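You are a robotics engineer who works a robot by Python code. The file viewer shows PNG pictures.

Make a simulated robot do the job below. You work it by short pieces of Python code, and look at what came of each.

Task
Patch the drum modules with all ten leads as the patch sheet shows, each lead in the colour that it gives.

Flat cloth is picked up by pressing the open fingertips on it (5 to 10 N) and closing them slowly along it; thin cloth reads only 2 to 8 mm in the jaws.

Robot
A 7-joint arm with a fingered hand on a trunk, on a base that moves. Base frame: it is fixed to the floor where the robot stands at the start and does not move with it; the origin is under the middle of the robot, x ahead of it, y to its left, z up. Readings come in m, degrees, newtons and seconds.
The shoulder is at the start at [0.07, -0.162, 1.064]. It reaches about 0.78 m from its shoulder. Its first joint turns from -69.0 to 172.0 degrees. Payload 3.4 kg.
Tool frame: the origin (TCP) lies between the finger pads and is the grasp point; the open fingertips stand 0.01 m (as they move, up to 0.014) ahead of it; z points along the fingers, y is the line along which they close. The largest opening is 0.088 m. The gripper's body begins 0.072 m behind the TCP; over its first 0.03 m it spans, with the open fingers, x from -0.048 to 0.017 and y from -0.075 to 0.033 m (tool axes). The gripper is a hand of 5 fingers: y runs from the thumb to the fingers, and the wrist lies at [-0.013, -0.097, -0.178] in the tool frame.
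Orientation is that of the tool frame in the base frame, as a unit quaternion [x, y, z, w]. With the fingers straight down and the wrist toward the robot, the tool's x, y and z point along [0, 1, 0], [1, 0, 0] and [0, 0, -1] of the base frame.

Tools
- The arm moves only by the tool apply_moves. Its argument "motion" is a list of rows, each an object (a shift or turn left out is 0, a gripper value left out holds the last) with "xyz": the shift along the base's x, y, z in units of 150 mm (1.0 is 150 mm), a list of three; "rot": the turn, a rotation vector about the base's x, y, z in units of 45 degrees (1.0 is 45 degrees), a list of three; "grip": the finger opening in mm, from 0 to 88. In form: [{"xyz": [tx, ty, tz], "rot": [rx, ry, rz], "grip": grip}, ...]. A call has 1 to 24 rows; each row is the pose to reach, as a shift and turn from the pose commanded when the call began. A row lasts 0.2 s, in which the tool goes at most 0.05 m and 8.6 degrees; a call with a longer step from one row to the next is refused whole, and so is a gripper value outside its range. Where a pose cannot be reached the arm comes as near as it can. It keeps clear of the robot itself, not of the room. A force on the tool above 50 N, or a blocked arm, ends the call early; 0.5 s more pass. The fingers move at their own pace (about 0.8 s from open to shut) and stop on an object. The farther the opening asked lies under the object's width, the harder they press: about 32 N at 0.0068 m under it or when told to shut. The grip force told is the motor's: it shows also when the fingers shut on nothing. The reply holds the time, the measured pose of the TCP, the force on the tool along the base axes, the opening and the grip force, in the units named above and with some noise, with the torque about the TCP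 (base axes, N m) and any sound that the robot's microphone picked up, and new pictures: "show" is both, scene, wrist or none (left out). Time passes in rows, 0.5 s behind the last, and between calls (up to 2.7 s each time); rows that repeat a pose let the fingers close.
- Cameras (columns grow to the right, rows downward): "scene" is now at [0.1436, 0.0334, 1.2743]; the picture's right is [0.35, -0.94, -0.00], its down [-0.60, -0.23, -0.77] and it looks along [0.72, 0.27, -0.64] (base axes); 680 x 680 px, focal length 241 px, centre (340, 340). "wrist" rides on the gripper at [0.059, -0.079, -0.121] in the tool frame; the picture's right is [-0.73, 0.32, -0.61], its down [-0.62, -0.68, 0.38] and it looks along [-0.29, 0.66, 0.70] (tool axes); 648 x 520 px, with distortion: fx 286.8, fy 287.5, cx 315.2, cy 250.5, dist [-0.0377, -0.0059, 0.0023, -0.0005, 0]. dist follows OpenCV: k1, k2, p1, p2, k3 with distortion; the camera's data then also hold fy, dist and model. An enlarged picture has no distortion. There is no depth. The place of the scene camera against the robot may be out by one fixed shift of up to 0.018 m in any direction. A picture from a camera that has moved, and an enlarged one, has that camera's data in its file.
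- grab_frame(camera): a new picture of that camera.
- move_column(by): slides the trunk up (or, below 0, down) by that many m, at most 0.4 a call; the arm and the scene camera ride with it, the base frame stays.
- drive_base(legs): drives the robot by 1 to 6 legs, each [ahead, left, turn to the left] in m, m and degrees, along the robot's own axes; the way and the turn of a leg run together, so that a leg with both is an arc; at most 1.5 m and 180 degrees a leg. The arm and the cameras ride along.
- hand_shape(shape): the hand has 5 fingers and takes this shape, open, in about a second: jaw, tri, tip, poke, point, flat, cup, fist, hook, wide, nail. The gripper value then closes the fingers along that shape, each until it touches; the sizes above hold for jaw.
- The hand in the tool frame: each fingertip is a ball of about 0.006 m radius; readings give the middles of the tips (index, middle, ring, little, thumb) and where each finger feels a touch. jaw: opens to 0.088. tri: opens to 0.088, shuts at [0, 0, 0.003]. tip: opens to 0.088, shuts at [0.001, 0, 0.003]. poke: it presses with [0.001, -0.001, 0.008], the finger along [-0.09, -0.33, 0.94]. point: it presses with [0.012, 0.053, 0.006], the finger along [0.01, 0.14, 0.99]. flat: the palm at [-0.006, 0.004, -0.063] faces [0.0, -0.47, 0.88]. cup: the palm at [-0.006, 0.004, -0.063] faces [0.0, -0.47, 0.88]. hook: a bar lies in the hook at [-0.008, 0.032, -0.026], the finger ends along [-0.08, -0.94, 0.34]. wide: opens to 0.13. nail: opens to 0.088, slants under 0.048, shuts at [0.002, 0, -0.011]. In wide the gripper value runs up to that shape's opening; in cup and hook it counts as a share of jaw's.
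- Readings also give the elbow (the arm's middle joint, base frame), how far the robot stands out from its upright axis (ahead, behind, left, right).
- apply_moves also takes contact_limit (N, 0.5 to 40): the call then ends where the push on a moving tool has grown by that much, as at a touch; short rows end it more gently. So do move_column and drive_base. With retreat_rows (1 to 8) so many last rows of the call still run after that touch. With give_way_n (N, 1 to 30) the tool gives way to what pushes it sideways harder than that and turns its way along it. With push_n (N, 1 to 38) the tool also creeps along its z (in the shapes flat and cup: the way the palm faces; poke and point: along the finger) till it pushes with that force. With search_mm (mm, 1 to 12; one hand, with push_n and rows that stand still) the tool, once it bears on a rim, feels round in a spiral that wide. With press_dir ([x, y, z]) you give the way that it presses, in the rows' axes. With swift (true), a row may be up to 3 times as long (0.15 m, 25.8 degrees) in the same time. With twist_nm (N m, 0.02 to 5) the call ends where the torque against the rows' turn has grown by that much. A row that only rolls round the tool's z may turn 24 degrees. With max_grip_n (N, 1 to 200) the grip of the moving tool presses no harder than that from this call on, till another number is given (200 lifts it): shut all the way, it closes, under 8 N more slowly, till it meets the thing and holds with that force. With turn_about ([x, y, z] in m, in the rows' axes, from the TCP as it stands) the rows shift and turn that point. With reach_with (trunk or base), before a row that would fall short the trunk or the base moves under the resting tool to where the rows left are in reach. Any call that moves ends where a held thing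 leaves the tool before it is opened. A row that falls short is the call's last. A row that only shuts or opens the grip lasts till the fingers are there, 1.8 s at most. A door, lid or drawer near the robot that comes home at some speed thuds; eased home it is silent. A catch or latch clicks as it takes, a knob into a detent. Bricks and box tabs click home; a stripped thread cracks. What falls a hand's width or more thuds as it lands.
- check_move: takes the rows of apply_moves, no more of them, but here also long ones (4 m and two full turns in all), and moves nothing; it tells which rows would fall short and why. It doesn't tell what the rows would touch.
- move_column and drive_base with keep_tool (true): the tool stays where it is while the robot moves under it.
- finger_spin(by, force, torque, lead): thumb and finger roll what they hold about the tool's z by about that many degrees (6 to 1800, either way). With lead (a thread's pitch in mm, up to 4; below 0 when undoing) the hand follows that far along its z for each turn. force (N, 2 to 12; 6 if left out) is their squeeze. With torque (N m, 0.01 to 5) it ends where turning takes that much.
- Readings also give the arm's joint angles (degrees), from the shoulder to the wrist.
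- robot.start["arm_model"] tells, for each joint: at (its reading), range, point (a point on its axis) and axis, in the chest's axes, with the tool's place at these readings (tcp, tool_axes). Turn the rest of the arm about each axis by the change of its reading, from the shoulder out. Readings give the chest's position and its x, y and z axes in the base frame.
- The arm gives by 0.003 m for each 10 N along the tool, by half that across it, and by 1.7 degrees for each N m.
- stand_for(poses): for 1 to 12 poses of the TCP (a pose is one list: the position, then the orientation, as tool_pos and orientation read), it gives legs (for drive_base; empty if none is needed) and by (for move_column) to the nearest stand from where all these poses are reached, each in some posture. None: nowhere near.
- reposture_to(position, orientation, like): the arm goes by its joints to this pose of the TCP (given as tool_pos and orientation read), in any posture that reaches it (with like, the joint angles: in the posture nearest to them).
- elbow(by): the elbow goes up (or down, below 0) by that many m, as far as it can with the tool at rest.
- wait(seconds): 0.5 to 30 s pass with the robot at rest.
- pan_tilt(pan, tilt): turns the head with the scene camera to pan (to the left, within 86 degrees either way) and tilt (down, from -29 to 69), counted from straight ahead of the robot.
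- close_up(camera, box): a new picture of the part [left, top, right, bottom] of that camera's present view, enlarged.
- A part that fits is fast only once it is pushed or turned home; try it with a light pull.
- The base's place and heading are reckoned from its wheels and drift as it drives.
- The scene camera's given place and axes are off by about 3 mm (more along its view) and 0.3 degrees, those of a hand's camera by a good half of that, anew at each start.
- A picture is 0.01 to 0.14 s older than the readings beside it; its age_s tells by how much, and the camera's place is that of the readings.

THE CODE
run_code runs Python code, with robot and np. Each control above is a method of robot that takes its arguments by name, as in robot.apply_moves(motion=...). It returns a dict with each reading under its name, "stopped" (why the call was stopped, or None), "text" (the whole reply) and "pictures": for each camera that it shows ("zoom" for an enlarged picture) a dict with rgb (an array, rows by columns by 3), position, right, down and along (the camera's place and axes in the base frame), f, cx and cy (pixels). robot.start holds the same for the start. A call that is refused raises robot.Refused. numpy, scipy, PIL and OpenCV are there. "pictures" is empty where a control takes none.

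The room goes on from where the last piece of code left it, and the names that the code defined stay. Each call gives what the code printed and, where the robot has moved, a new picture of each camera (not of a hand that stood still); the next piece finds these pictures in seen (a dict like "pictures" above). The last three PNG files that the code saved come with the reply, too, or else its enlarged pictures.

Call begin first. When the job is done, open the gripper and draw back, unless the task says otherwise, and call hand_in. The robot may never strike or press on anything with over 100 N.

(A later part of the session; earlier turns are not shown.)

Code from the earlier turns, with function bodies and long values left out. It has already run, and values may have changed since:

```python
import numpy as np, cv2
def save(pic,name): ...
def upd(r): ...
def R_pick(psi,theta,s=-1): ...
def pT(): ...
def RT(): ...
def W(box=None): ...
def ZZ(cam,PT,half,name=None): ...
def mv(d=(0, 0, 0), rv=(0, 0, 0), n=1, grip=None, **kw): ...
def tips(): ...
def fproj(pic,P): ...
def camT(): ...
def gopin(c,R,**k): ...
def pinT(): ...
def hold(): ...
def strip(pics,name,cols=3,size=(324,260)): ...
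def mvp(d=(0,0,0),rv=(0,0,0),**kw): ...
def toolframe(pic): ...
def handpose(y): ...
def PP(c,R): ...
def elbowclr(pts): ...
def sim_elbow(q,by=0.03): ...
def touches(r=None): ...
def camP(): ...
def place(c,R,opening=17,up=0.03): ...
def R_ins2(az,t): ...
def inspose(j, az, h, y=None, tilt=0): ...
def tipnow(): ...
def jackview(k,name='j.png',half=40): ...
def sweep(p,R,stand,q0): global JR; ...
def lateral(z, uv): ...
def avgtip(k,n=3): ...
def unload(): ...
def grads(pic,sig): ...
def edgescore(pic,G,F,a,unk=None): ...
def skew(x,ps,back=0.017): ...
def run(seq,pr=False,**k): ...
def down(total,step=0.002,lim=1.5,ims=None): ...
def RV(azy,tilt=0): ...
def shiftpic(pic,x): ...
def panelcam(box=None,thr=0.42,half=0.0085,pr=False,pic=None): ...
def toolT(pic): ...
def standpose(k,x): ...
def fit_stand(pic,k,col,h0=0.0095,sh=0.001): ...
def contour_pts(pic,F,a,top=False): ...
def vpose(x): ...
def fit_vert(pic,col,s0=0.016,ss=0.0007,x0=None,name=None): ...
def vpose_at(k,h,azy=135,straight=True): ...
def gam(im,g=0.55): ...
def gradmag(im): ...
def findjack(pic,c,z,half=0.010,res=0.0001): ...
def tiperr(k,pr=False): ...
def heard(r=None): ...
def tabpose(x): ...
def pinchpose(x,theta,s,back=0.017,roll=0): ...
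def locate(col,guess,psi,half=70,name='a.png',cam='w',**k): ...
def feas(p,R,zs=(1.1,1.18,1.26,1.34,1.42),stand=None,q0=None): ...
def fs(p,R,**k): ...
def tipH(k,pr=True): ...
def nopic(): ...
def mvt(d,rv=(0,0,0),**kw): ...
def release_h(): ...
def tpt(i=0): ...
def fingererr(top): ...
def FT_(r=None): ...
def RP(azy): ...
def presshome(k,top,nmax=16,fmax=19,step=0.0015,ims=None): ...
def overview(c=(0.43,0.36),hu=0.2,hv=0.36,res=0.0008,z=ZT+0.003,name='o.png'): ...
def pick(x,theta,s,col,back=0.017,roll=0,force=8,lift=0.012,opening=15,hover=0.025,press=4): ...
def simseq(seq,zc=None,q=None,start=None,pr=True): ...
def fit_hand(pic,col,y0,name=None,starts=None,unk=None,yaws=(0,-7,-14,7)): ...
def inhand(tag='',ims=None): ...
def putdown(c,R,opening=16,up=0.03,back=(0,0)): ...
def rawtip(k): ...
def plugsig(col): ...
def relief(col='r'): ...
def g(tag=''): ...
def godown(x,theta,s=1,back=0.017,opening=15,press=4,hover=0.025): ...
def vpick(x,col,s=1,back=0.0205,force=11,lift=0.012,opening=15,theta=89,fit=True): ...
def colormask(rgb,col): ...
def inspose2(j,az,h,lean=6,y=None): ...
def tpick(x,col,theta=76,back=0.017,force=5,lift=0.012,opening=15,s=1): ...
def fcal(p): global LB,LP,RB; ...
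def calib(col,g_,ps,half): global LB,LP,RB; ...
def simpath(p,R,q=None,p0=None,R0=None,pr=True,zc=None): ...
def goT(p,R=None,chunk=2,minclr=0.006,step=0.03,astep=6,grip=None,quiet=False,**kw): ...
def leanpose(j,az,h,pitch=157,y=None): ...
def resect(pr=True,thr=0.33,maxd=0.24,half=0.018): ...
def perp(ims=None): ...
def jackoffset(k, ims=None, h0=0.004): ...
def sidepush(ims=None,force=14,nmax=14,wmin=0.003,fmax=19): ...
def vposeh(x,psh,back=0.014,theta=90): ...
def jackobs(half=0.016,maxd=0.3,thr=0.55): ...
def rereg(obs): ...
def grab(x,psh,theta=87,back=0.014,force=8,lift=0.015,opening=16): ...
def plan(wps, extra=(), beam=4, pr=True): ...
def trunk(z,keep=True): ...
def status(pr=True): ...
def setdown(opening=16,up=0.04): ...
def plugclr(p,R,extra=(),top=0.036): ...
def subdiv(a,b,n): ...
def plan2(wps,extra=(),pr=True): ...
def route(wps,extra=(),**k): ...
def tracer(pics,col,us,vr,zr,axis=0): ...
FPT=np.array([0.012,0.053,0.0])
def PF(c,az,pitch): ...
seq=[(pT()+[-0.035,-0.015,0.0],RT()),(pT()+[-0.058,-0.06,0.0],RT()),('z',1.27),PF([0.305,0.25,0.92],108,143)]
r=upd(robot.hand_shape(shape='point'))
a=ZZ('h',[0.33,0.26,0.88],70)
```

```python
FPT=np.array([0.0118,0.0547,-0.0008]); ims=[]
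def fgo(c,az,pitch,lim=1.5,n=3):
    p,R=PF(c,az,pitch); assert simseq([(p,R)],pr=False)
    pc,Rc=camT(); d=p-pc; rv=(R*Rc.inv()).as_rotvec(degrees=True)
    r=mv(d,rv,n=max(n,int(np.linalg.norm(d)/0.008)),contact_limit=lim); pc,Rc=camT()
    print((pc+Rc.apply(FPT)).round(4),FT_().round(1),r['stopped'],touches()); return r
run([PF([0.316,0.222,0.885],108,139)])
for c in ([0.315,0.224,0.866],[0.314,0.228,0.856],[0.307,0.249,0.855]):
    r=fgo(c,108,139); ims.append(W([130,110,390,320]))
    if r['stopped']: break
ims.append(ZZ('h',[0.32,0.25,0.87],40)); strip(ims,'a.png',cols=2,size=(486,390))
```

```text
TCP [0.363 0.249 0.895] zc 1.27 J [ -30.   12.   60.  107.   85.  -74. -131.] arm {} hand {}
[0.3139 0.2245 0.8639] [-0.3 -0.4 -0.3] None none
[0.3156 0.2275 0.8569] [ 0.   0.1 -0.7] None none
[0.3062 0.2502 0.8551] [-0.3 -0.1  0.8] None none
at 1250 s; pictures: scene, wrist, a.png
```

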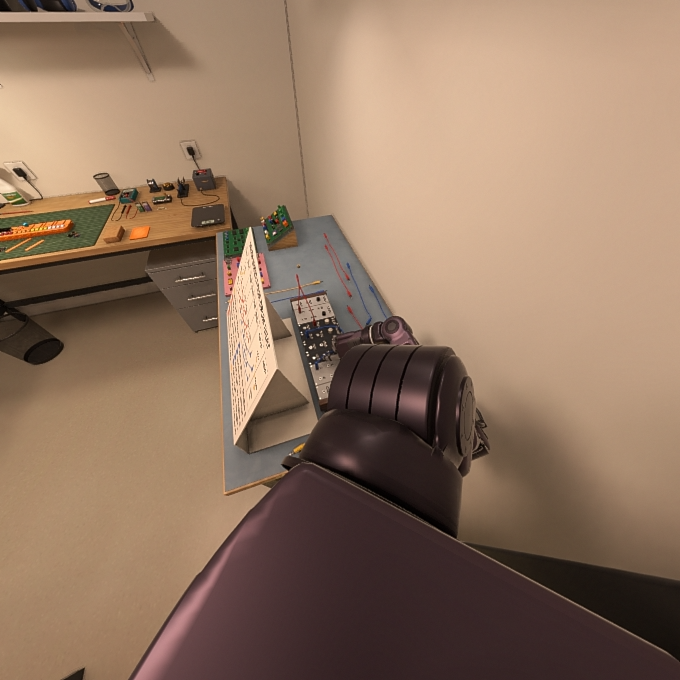

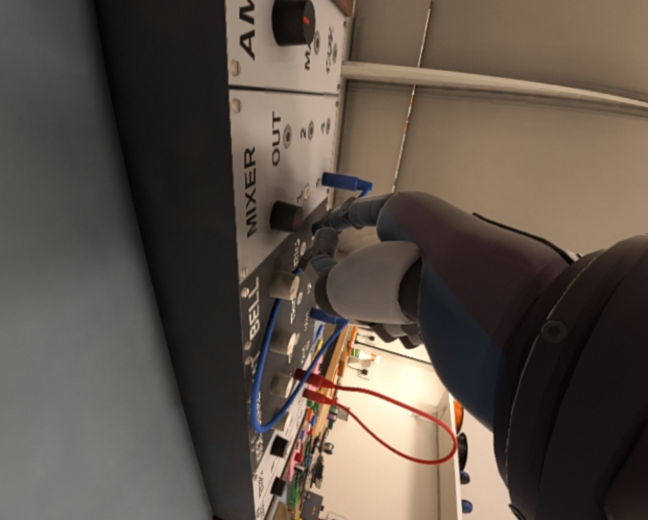

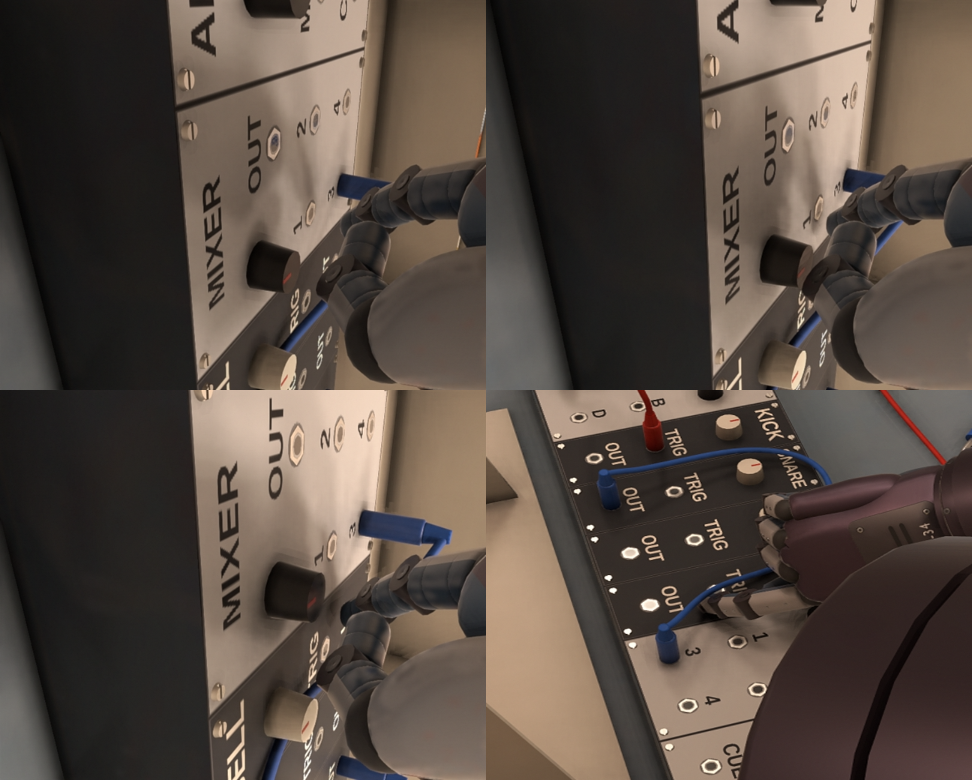

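```python
ims=[]
for c,pt in (([0.306,0.257,0.862],148),([0.305,0.262,0.876],158),([0.302,0.263,0.890],164)):
    r=fgo(c,108,pt,lim=2); ims.append(ZZ('h',[0.32,0.28,0.89],50)); ims.append(W())
    if r['stopped']: break
strip(ims,'a.png',cols=2,size=(486,390))
```

```text
[0.3058 0.2568 0.8634] [-0.2 -0.1  0.1] None none
[0.3052 0.261  0.8756] [-0.4 -0.3  0.2] None none
[0.3031 0.2638 0.8883] [-0.2 -0.6 -0.2] None none
at 1253 s; pictures: scene, wrist, a.png
```

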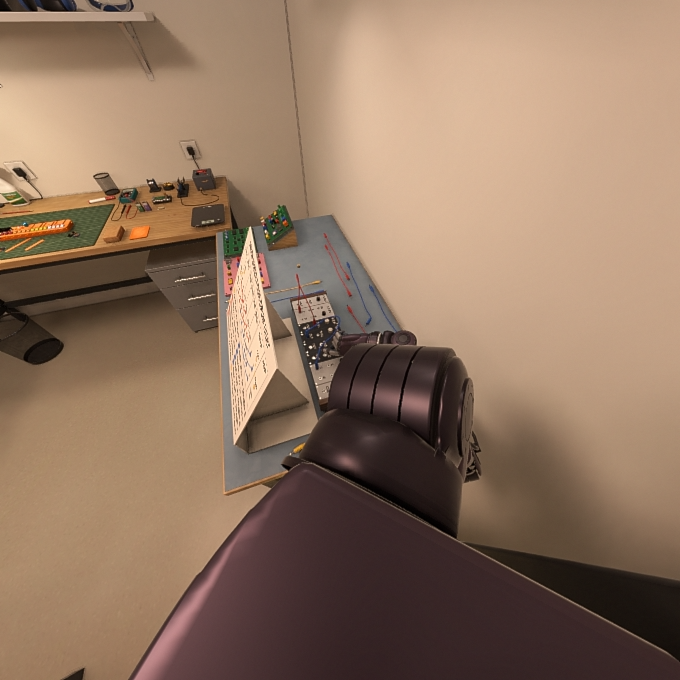

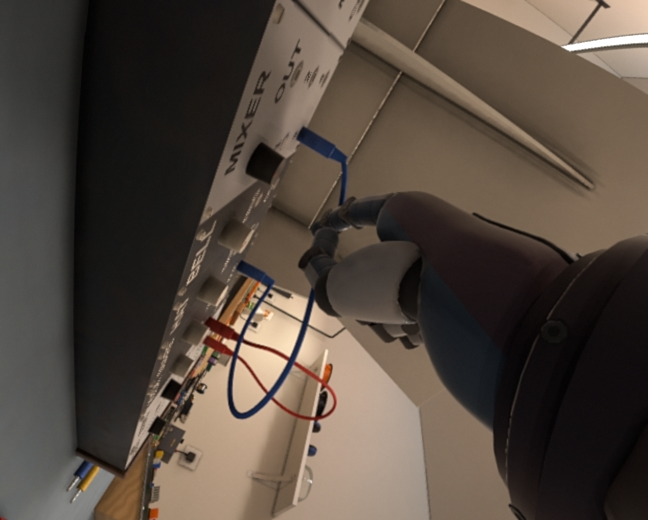

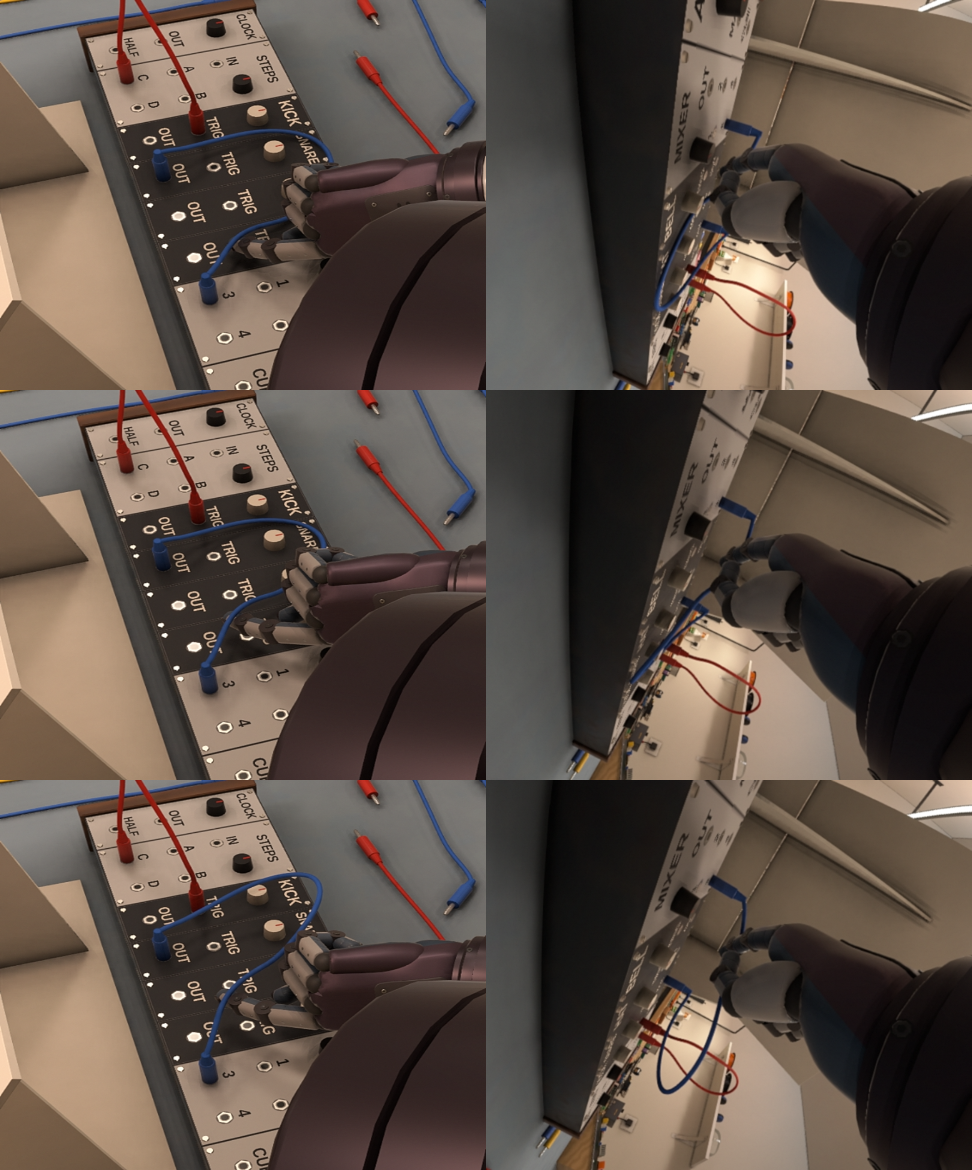

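```python
ims=[]
for c,pt in (([0.305,0.283,0.903],168),([0.303,0.298,0.925],170),([0.297,0.305,0.948],170)):
    r=fgo(c,108,pt,lim=2); ims.append(ZZ('h',[0.31,0.31,0.91],55)); ims.append(W())
    if r['stopped']: break
strip(ims,'a.png',cols=2,size=(486,390))
```

```text
[0.3041 0.2833 0.9035] [-0.9 -0.5 -0.1] None none
[0.3028 0.3    0.9245] [-0.2 -0.2 -0.1] None none
[0.2965 0.3037 0.9484] [0.1 0.4 0.2] None none
at 1258 s; pictures: scene, wrist, a.png
```

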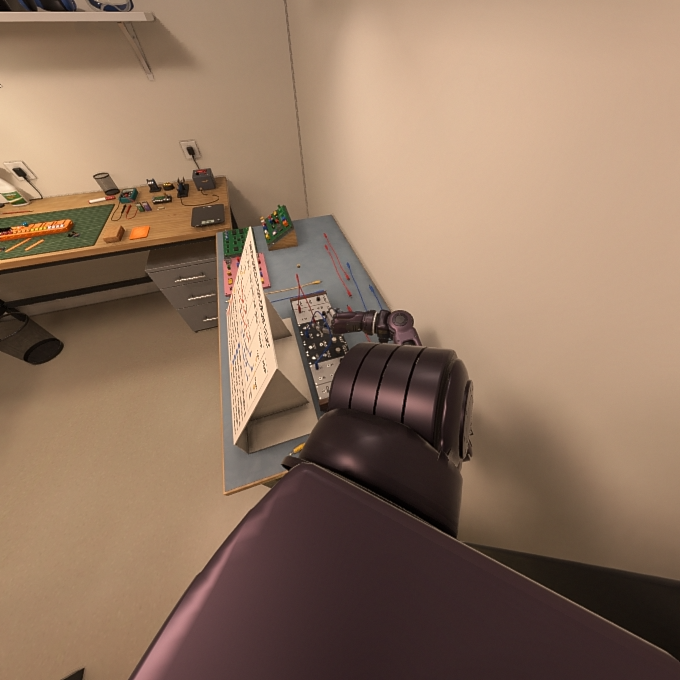

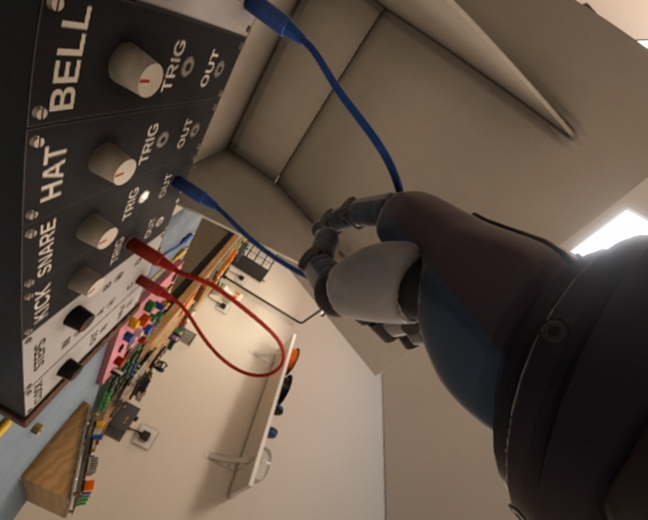

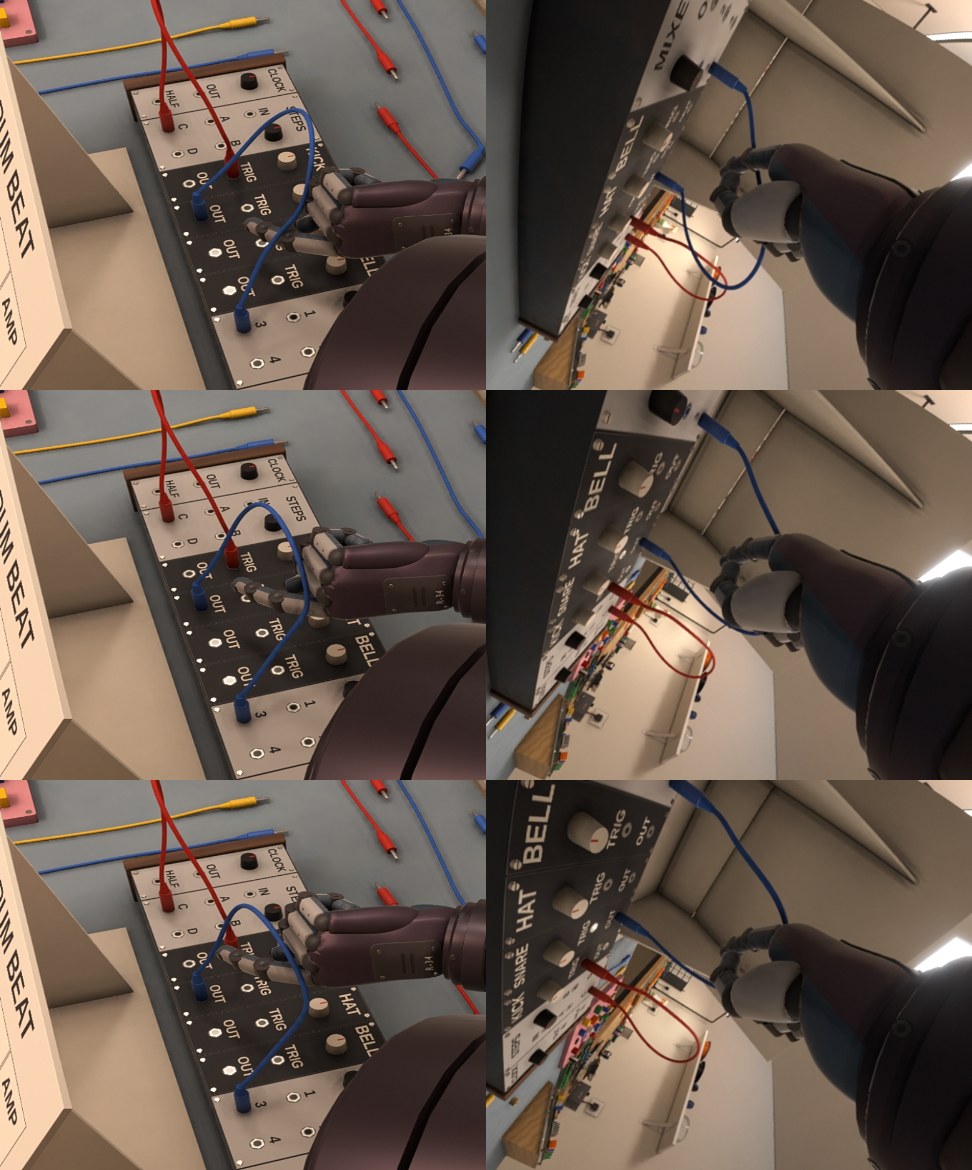

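```python
ims=[]
for c,pt in (([0.272,0.30,0.944],168),([0.248,0.292,0.935],160),([0.243,0.272,0.925],150)):
    r=fgo(c,108,pt,lim=2); ims.append(ZZ('h',[0.28,0.31,0.91],55)); ims.append(W())
    if r['stopped']: break
strip(ims,'a.png',cols=2,size=(486,390))
```

```text
[0.2723 0.299  0.9434] [0.8 0.  1. ] None none
[0.2469 0.2926 0.9337] [ 1.  -0.2 -0.3] None none
[0.2426 0.2727 0.9271] [ 0.3 -0.3 -0.1] None none
at 1262 s; pictures: scene, wrist, a.png
```

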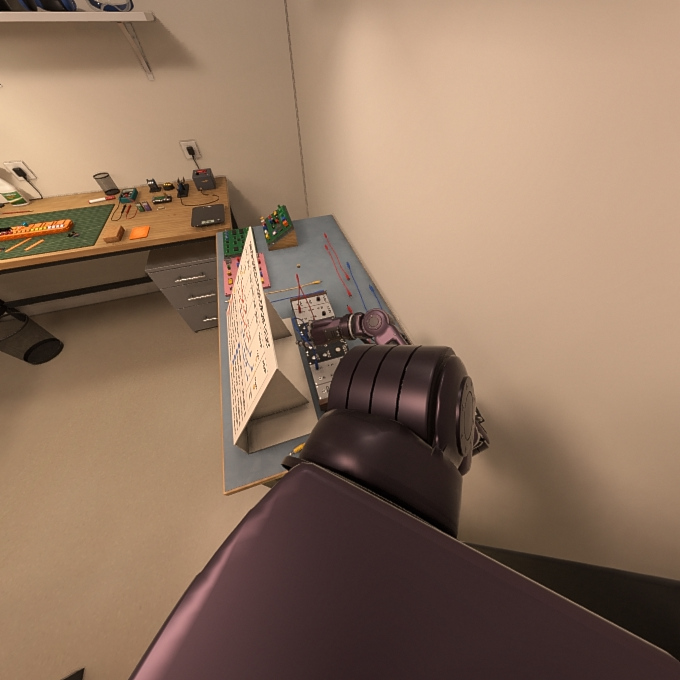

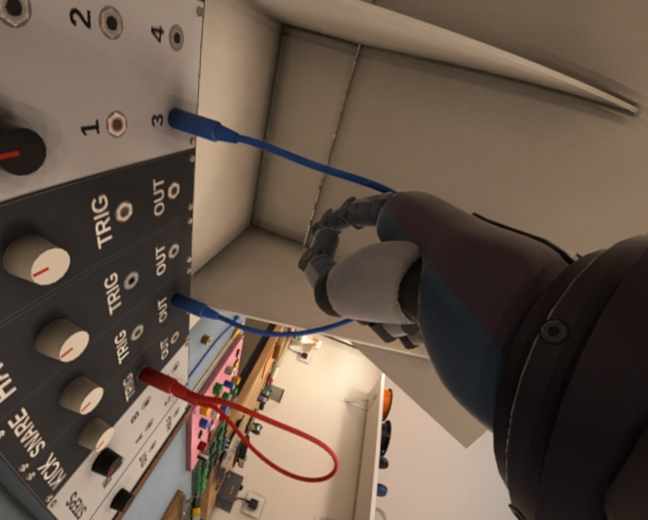

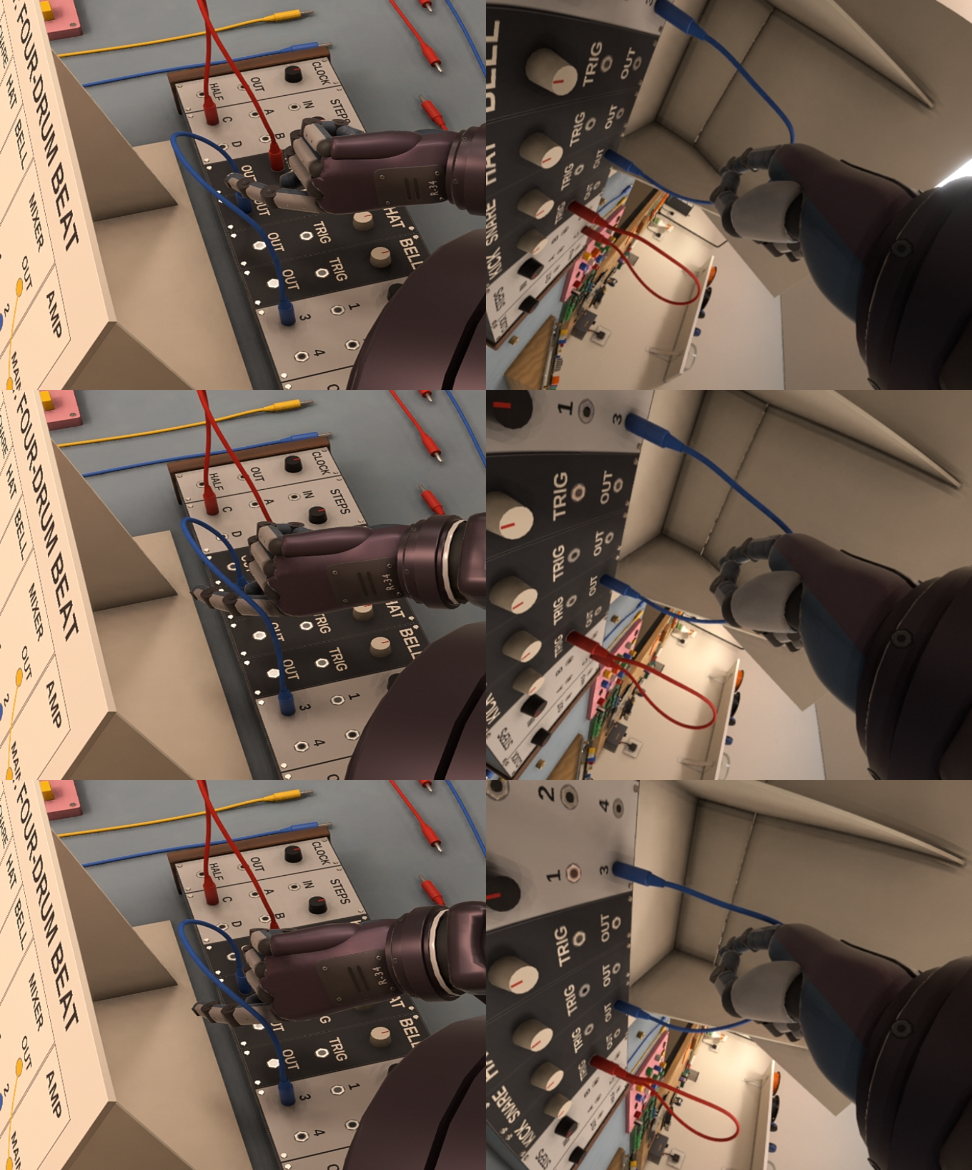

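```python
ims=[]
for c,pt in (([0.243,0.245,0.92],145),([0.248,0.215,0.922],145)):
    r=fgo(c,108,pt,lim=2); ims.append(ZZ('h',[0.28,0.29,0.91],55)); ims.append(W())
    if r['stopped']: break
strip(ims,'a.png',cols=2,size=(486,390))
```

```text
[0.2436 0.2436 0.9191] [ 0.4  0.1 -0.7] None none
[0.2483 0.2162 0.9214] [ 0.8  0.4 -0.4] None none
at 1266 s; pictures: scene, wrist, a.png
```

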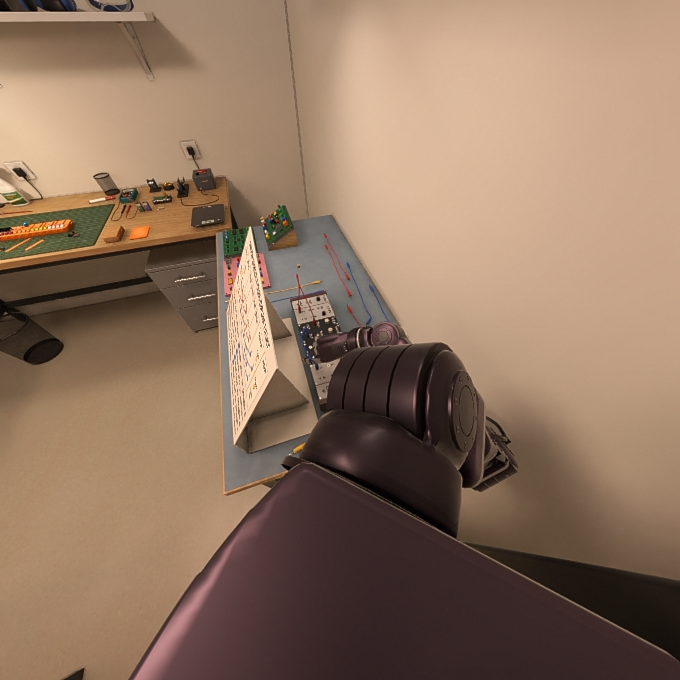

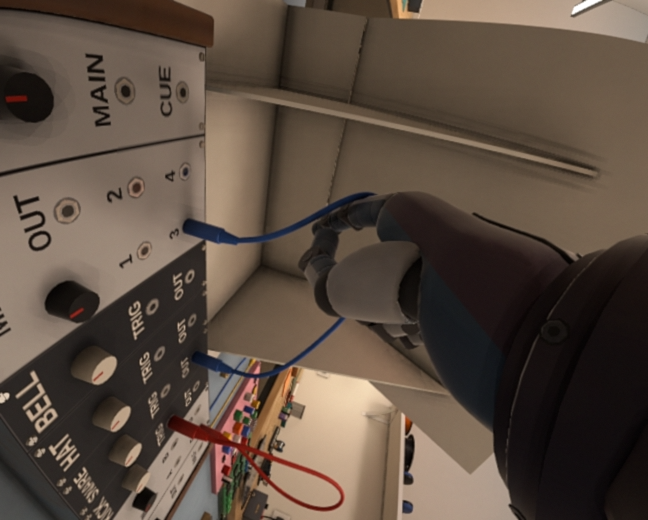

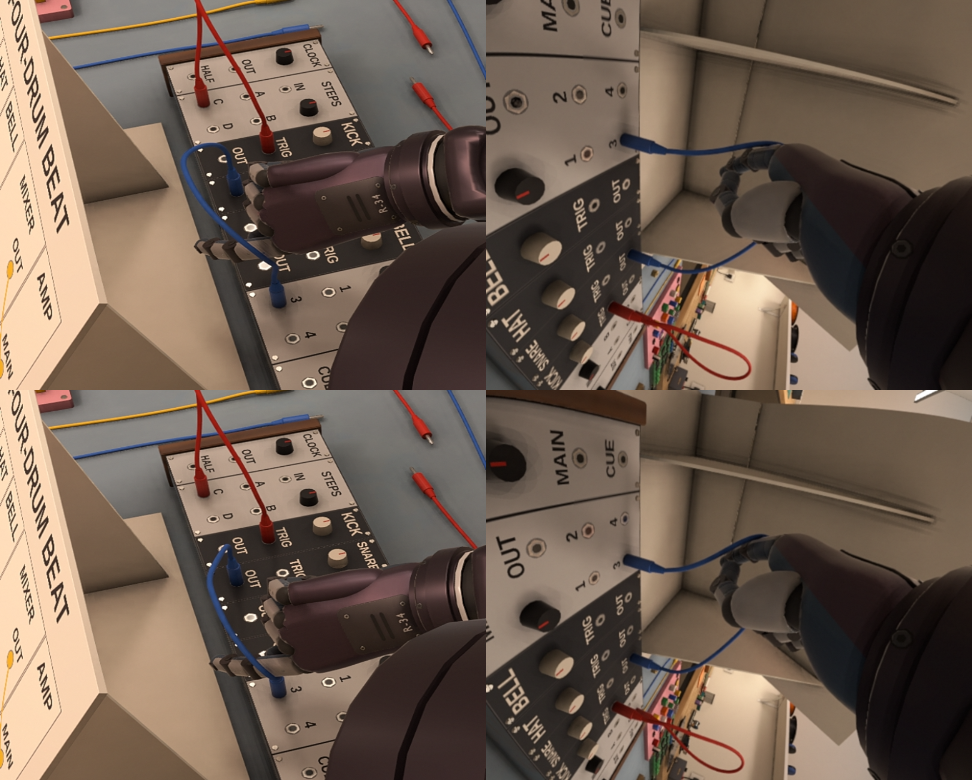

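```python
ims=[]
for c,pt in (([0.24,0.245,0.905],132),([0.232,0.265,0.905],112),([0.232,0.265,0.945],108),([0.235,0.262,0.985],108)):
    r=fgo(c,108,pt,lim=2,n=4); ims.append(ZZ('h',[0.27,0.29,0.91],55)); ims.append(W()); status()
    if r['stopped']: break
strip(ims,'a.png',cols=2,size=(430,345))
```

```text
[0.241  0.2446 0.9055] [ 0.6  0.3 -0.7] None none
TCP [0.292 0.271 0.913] zc 1.27 J [ -31.   24.   45.  114.   77.  -64. -106.] arm {'wall': 0.048} hand {}
[0.231  0.2663 0.9051] [0.2 0.3 0.5] None none
TCP [0.281 0.294 0.908] zc 1.27 J [-27.  44.  34. 103.  83. -68. -86.] arm {'wall': 0.029} hand {}
[0.2328 0.2635 0.9452] [-0.6  0.1 -1.5] None none
TCP [0.283 0.291 0.947] zc 1.27 J [-33.  52.  36. 107.  89. -68. -78.] arm {'wall': 0.008} hand {}
[0.283 0.29  0.988] [-26.  48.  43. 110.  86. -81. -74.] err 0.0000 arm {'wall': 0.007} hand {}
Traceback (most recent call last):
  File "code237", line 3, in <module>
    r=fgo(c,108,pt,lim=2,n=4); ims.append(ZZ('h',[0.27,0.29,0.91],55)); ims.append(W()); status()
  File "code232", line 3, in fgo
    p,R=PF(c,az,pitch); assert simseq([(p,R)],pr=False)
                               ~~~~~~^^^^^^^^^^^^^^^^^^
AssertionError
at 1271 s; pictures: scene, wrist, 2288_zoom.png, 2294_zoom.png, 2300_zoom.png
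```

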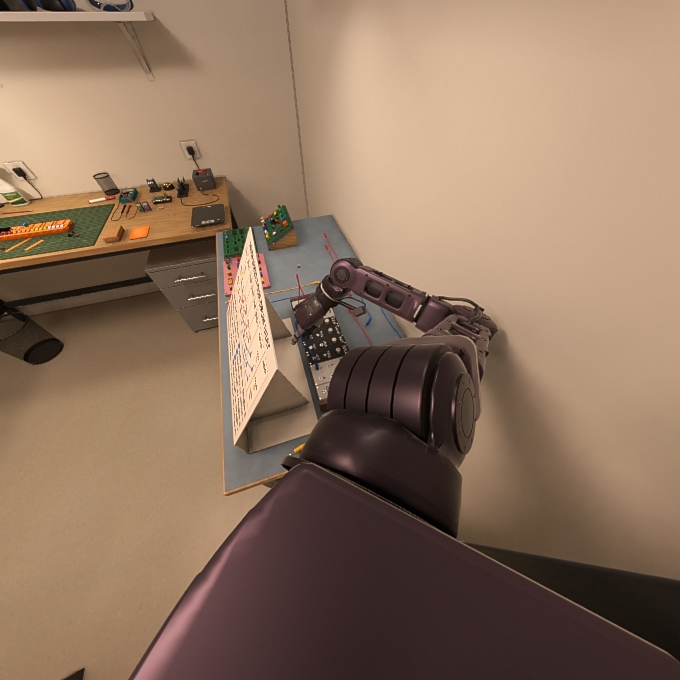

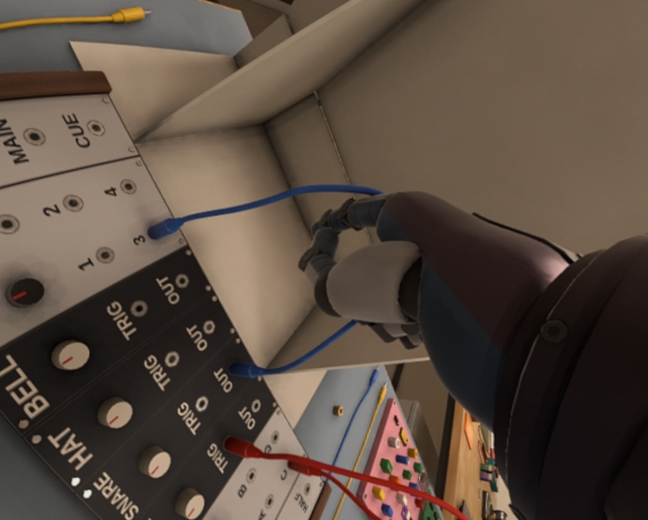

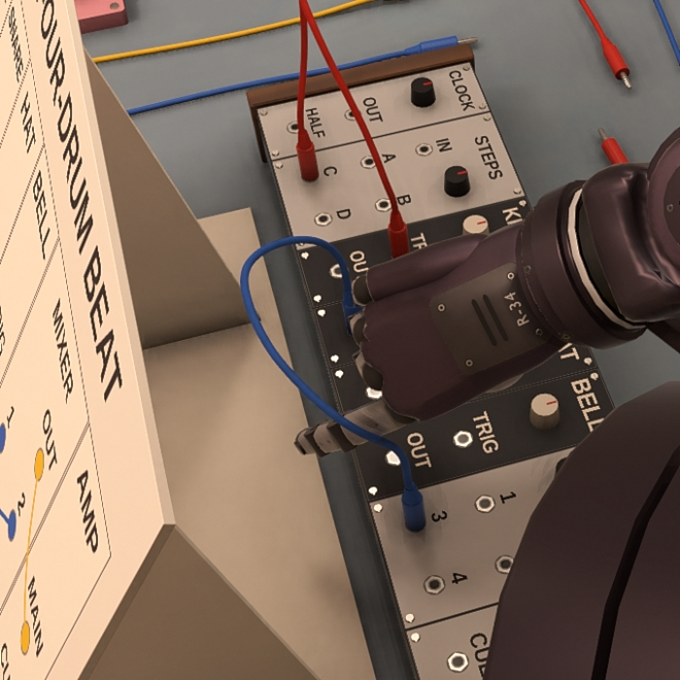

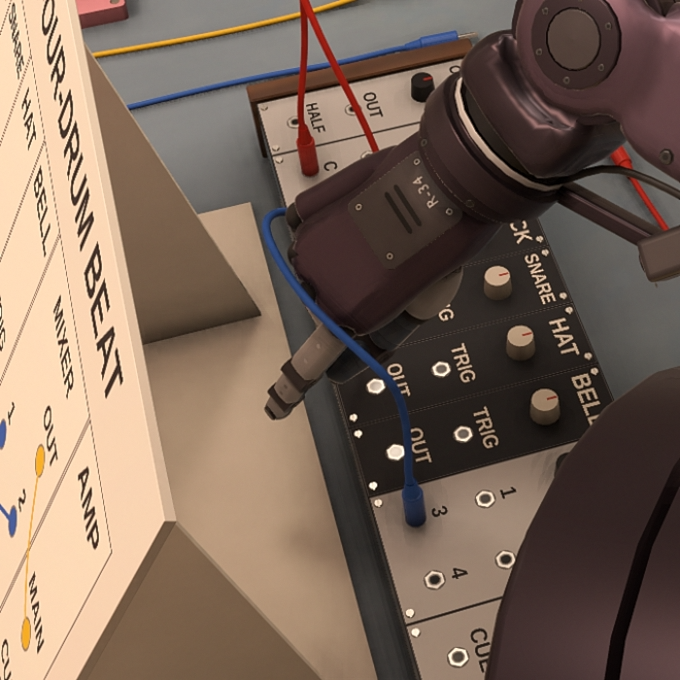

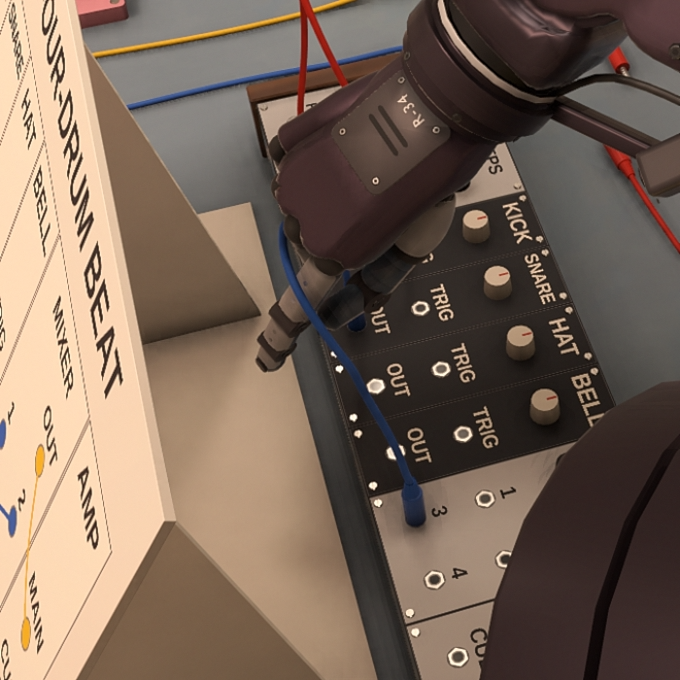

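```python
r=upd(robot.elbow(by=-0.04)); status(); print(r['stopped'],FT_())
print(simseq([('z',1.40)]))
nopic()
```

```text
TCP [0.284 0.291 0.947] zc 1.27 J [-23.  44.  39. 107.  82. -80. -79.] arm {'wall': 0.037} hand {}
None [ 1.0148  0.1007 -0.8   ]
z 1.4 [-18.  36.  27.  86.  77. -69. -99.] err 0.0000 {'wall': 0.042}
True
at 1272 s; pictures: scene, wrist, n.png
```

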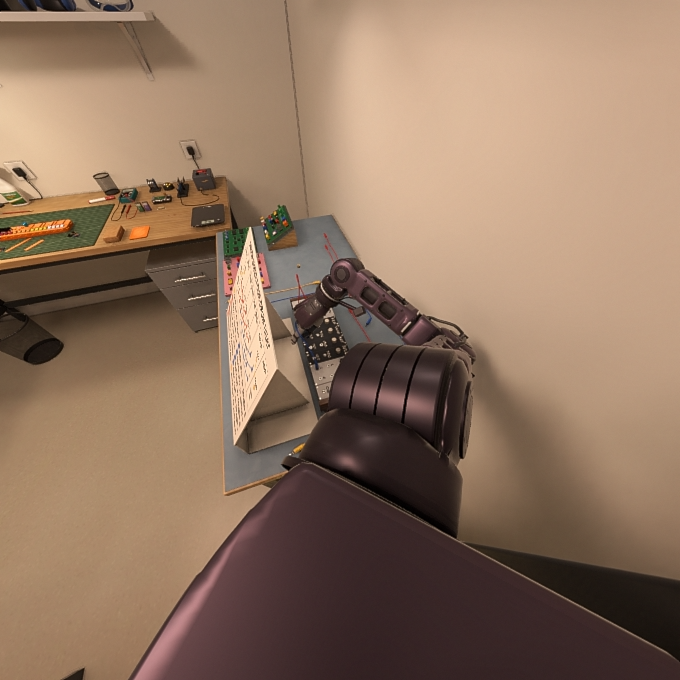

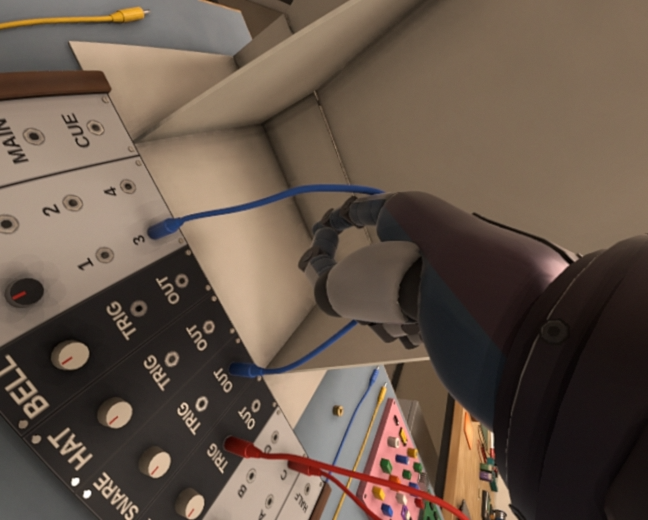

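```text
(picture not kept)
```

```python
trunk(1.40); status(); ims=[]
for c,pt in (([0.226,0.265,0.968],106),([0.226,0.265,0.99],104),([0.235,0.265,1.005],104)):
    r=fgo(c,108,pt,lim=2,n=4); ims.append(ZZ('h',[0.27,0.29,0.91],55)); ims.append(W()); status()
    if r['stopped']: break
strip(ims,'a.png',cols=2,size=(430,345))
```

```text
TCP [0.283 0.291 0.946] zc 1.4 J [-18.  36.  27.  87.  77. -70. -98.] arm {} hand {}
[0.2313 0.2635 0.951 ] [ 0.3  0.8 -0.7] stopped in row 3: the force on the tool changed by as much as was asked; the commanded pose now lies on the row's line, as far along as the tool got none
TCP [0.281 0.29  0.954] zc 1.4 J [-18.  37.  26.  88.  78. -69. -97.] arm {} hand {}
at 1276 s; pictures: scene, wrist, a.png
```

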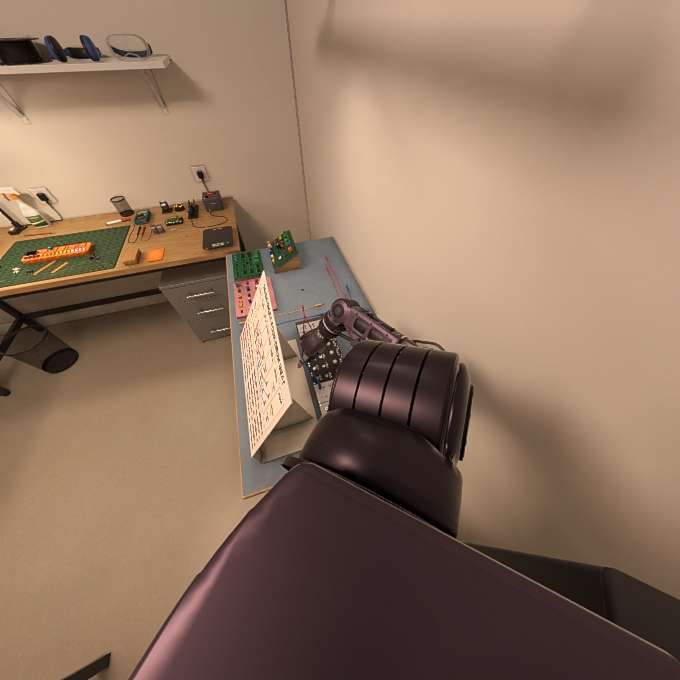

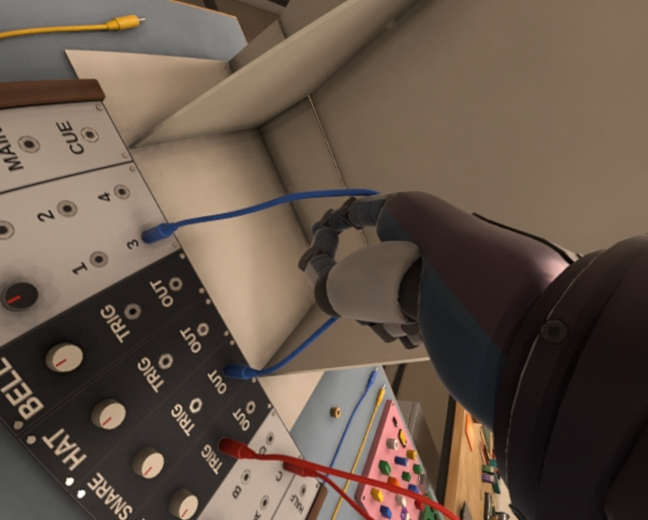

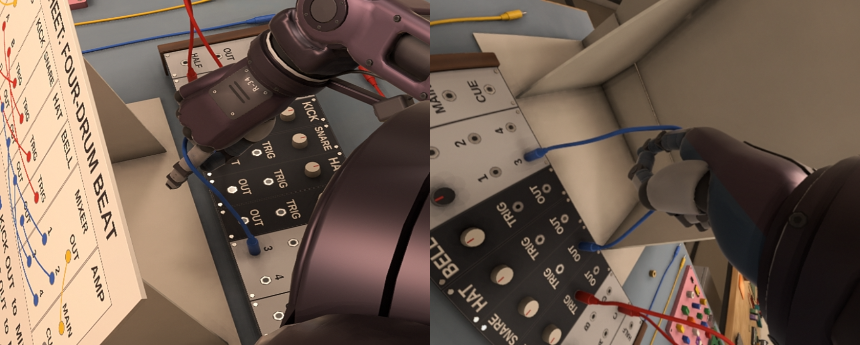

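```python
ims=[]
for c,pt in (([0.245,0.27,0.947],104),([0.262,0.275,0.955],102),([0.28,0.275,0.965],102)):
    r=fgo(c,108,pt,lim=2,n=4); ims.append(ZZ('h',[0.27,0.29,0.91],55)); ims.append(W()); status()
    if r['stopped']: break
strip(ims,'a.png',cols=2,size=(430,345))
```

```text
[0.2457 0.2707 0.9481] [-0.  -0.2 -0.3] None none
TCP [0.296 0.298 0.95 ] zc 1.4 J [-18.  43.  22.  81.  85. -68. -98.] arm {} hand {}
[0.2637 0.2733 0.9549] [ 0.2 -0.7  0.2] None none
TCP [0.313 0.301 0.956] zc 1.4 J [-20.  47.  21.  80.  90. -67. -98.] arm {'wall': 0.045} hand {}
[0.2772 0.2751 0.963 ] [-0.1  0.6  0.2] None none
TCP [0.328 0.303 0.966] zc 1.4 J [-23.  48.  24.  80.  91. -69. -99.] arm {'wall': 0.037} hand {}
at 1280 s; pictures: scene, wrist, a.png
```

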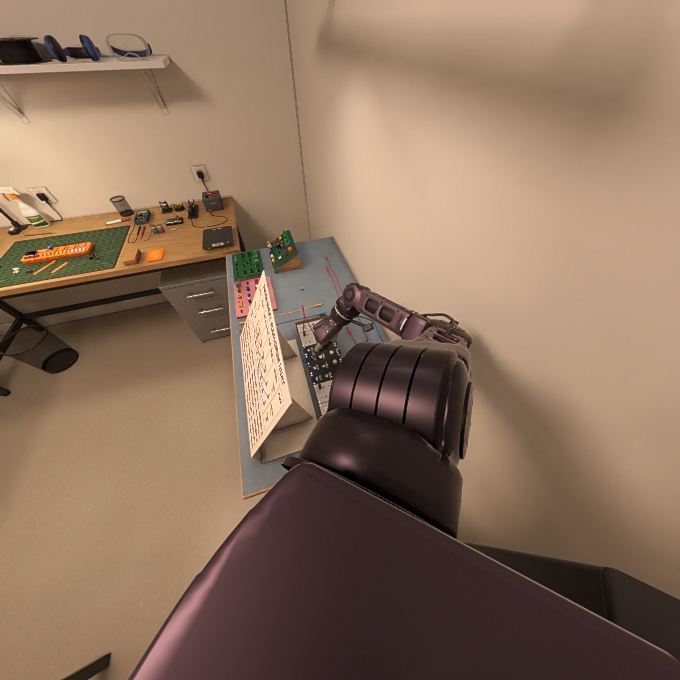

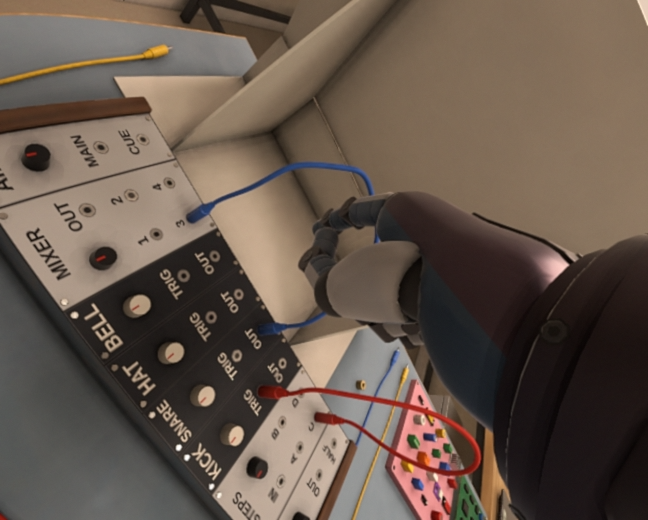

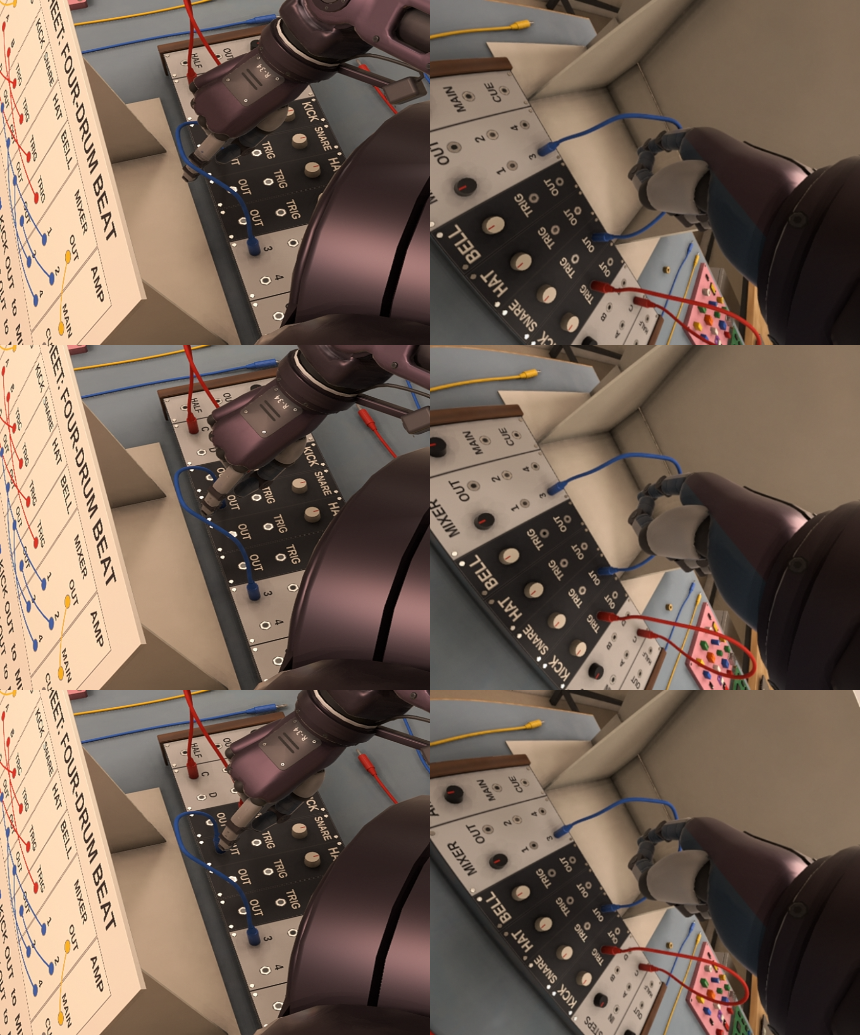

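```python
h1=ZZ('h',[0.26,0.29,0.92],40); w1=W([160,120,460,360])
print(tracer([h1,w1],'b',np.arange(0.23,0.37,0.01),(0.17,0.30),(0.87,1.0),axis=1).round(3))
strip([h1,w1],'a.png',cols=2,size=(600,520))
```

```text
[[ 0.283  0.23   0.918 23.535]
 [ 0.267  0.24   0.975 29.01 ]
 [ 0.255  0.25   0.986 31.384]
 [ 0.248  0.26   0.99  25.633]
 [ 0.248  0.27   0.99  23.727]
 [ 0.17   0.28   0.87   0.   ]
 [ 0.274  0.29   0.994  3.923]
 [ 0.248  0.3    0.98  11.099]
 [ 0.17   0.31   0.87   0.   ]
 [ 0.17   0.32   0.87   0.   ]
 [ 0.17   0.33   0.87   0.   ]
 [ 0.279  0.34   0.921 21.609]
 [ 0.17   0.35   0.87   0.   ]
 [ 0.248  0.36   0.887 26.636]]
at 1280 s; pictures: a.png
```

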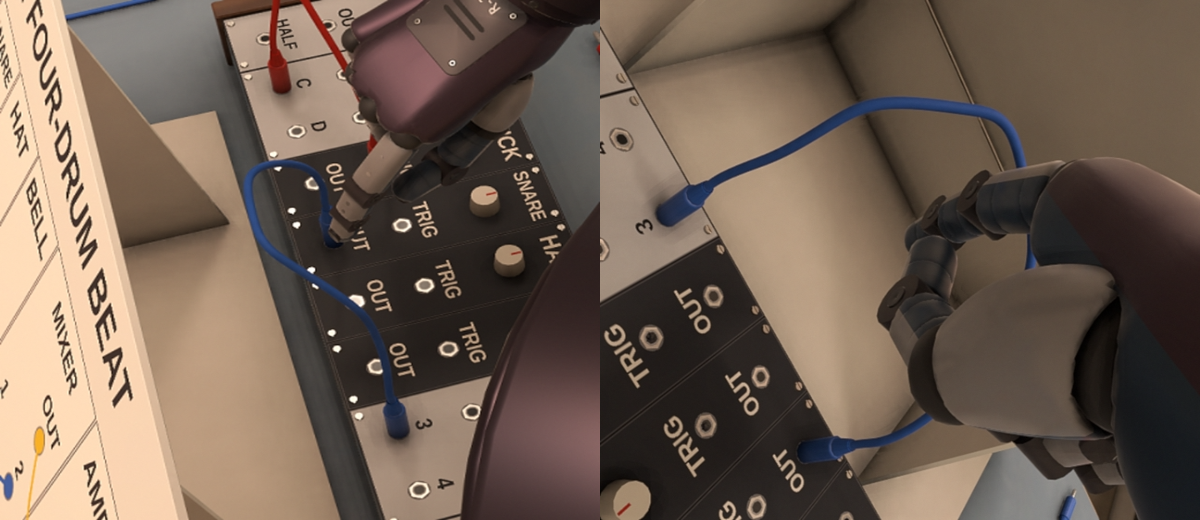

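```python
ims=[]
route([PF([0.30,0.27,0.945],100,130),PF([0.303,0.25,0.92],97,158)],extra=[PF([0.244,0.25,0.897],97,158),PF([0.303,0.362,0.917],97,158),PF([0.244,0.362,0.897],97,158)])
ims.append(ZZ('h',[0.27,0.29,0.91],55)); ims.append(W())
for c in ([0.27,0.25,0.918],[0.252,0.25,0.907],[0.243,0.25,0.897]):
    r=fgo(c,97,158,lim=2.5,n=4)
    if r['stopped']: break
ims.append(ZZ('h',[0.27,0.29,0.91],55)); ims.append(W()); status()
strip(ims,'a.png',cols=2,size=(486,390))
```

```text
plan2 [('z', 1.43), '.', ('e', -0.04), ('z', 1.29), '.'] margin 0.036 t 8.0
TCP [0.357 0.26  0.929] zc 1.29 J [ -30.    1.   59.  111.   91.  -55. -148.] arm {} hand {}
[0.2708 0.2498 0.9186] [ 1.1 -0.1  0.3] None none
[0.2516 0.2488 0.9063] [0.8 0.8 0.9] None none
[0.2438 0.2517 0.8975] [ 0.5 -0.3  1. ] None none
TCP [0.299 0.263 0.907] zc 1.29 J [ -38.   10.   38.  111.   93.  -31. -147.] arm {} hand {}
at 1296 s; pictures: scene, wrist, a.png
```

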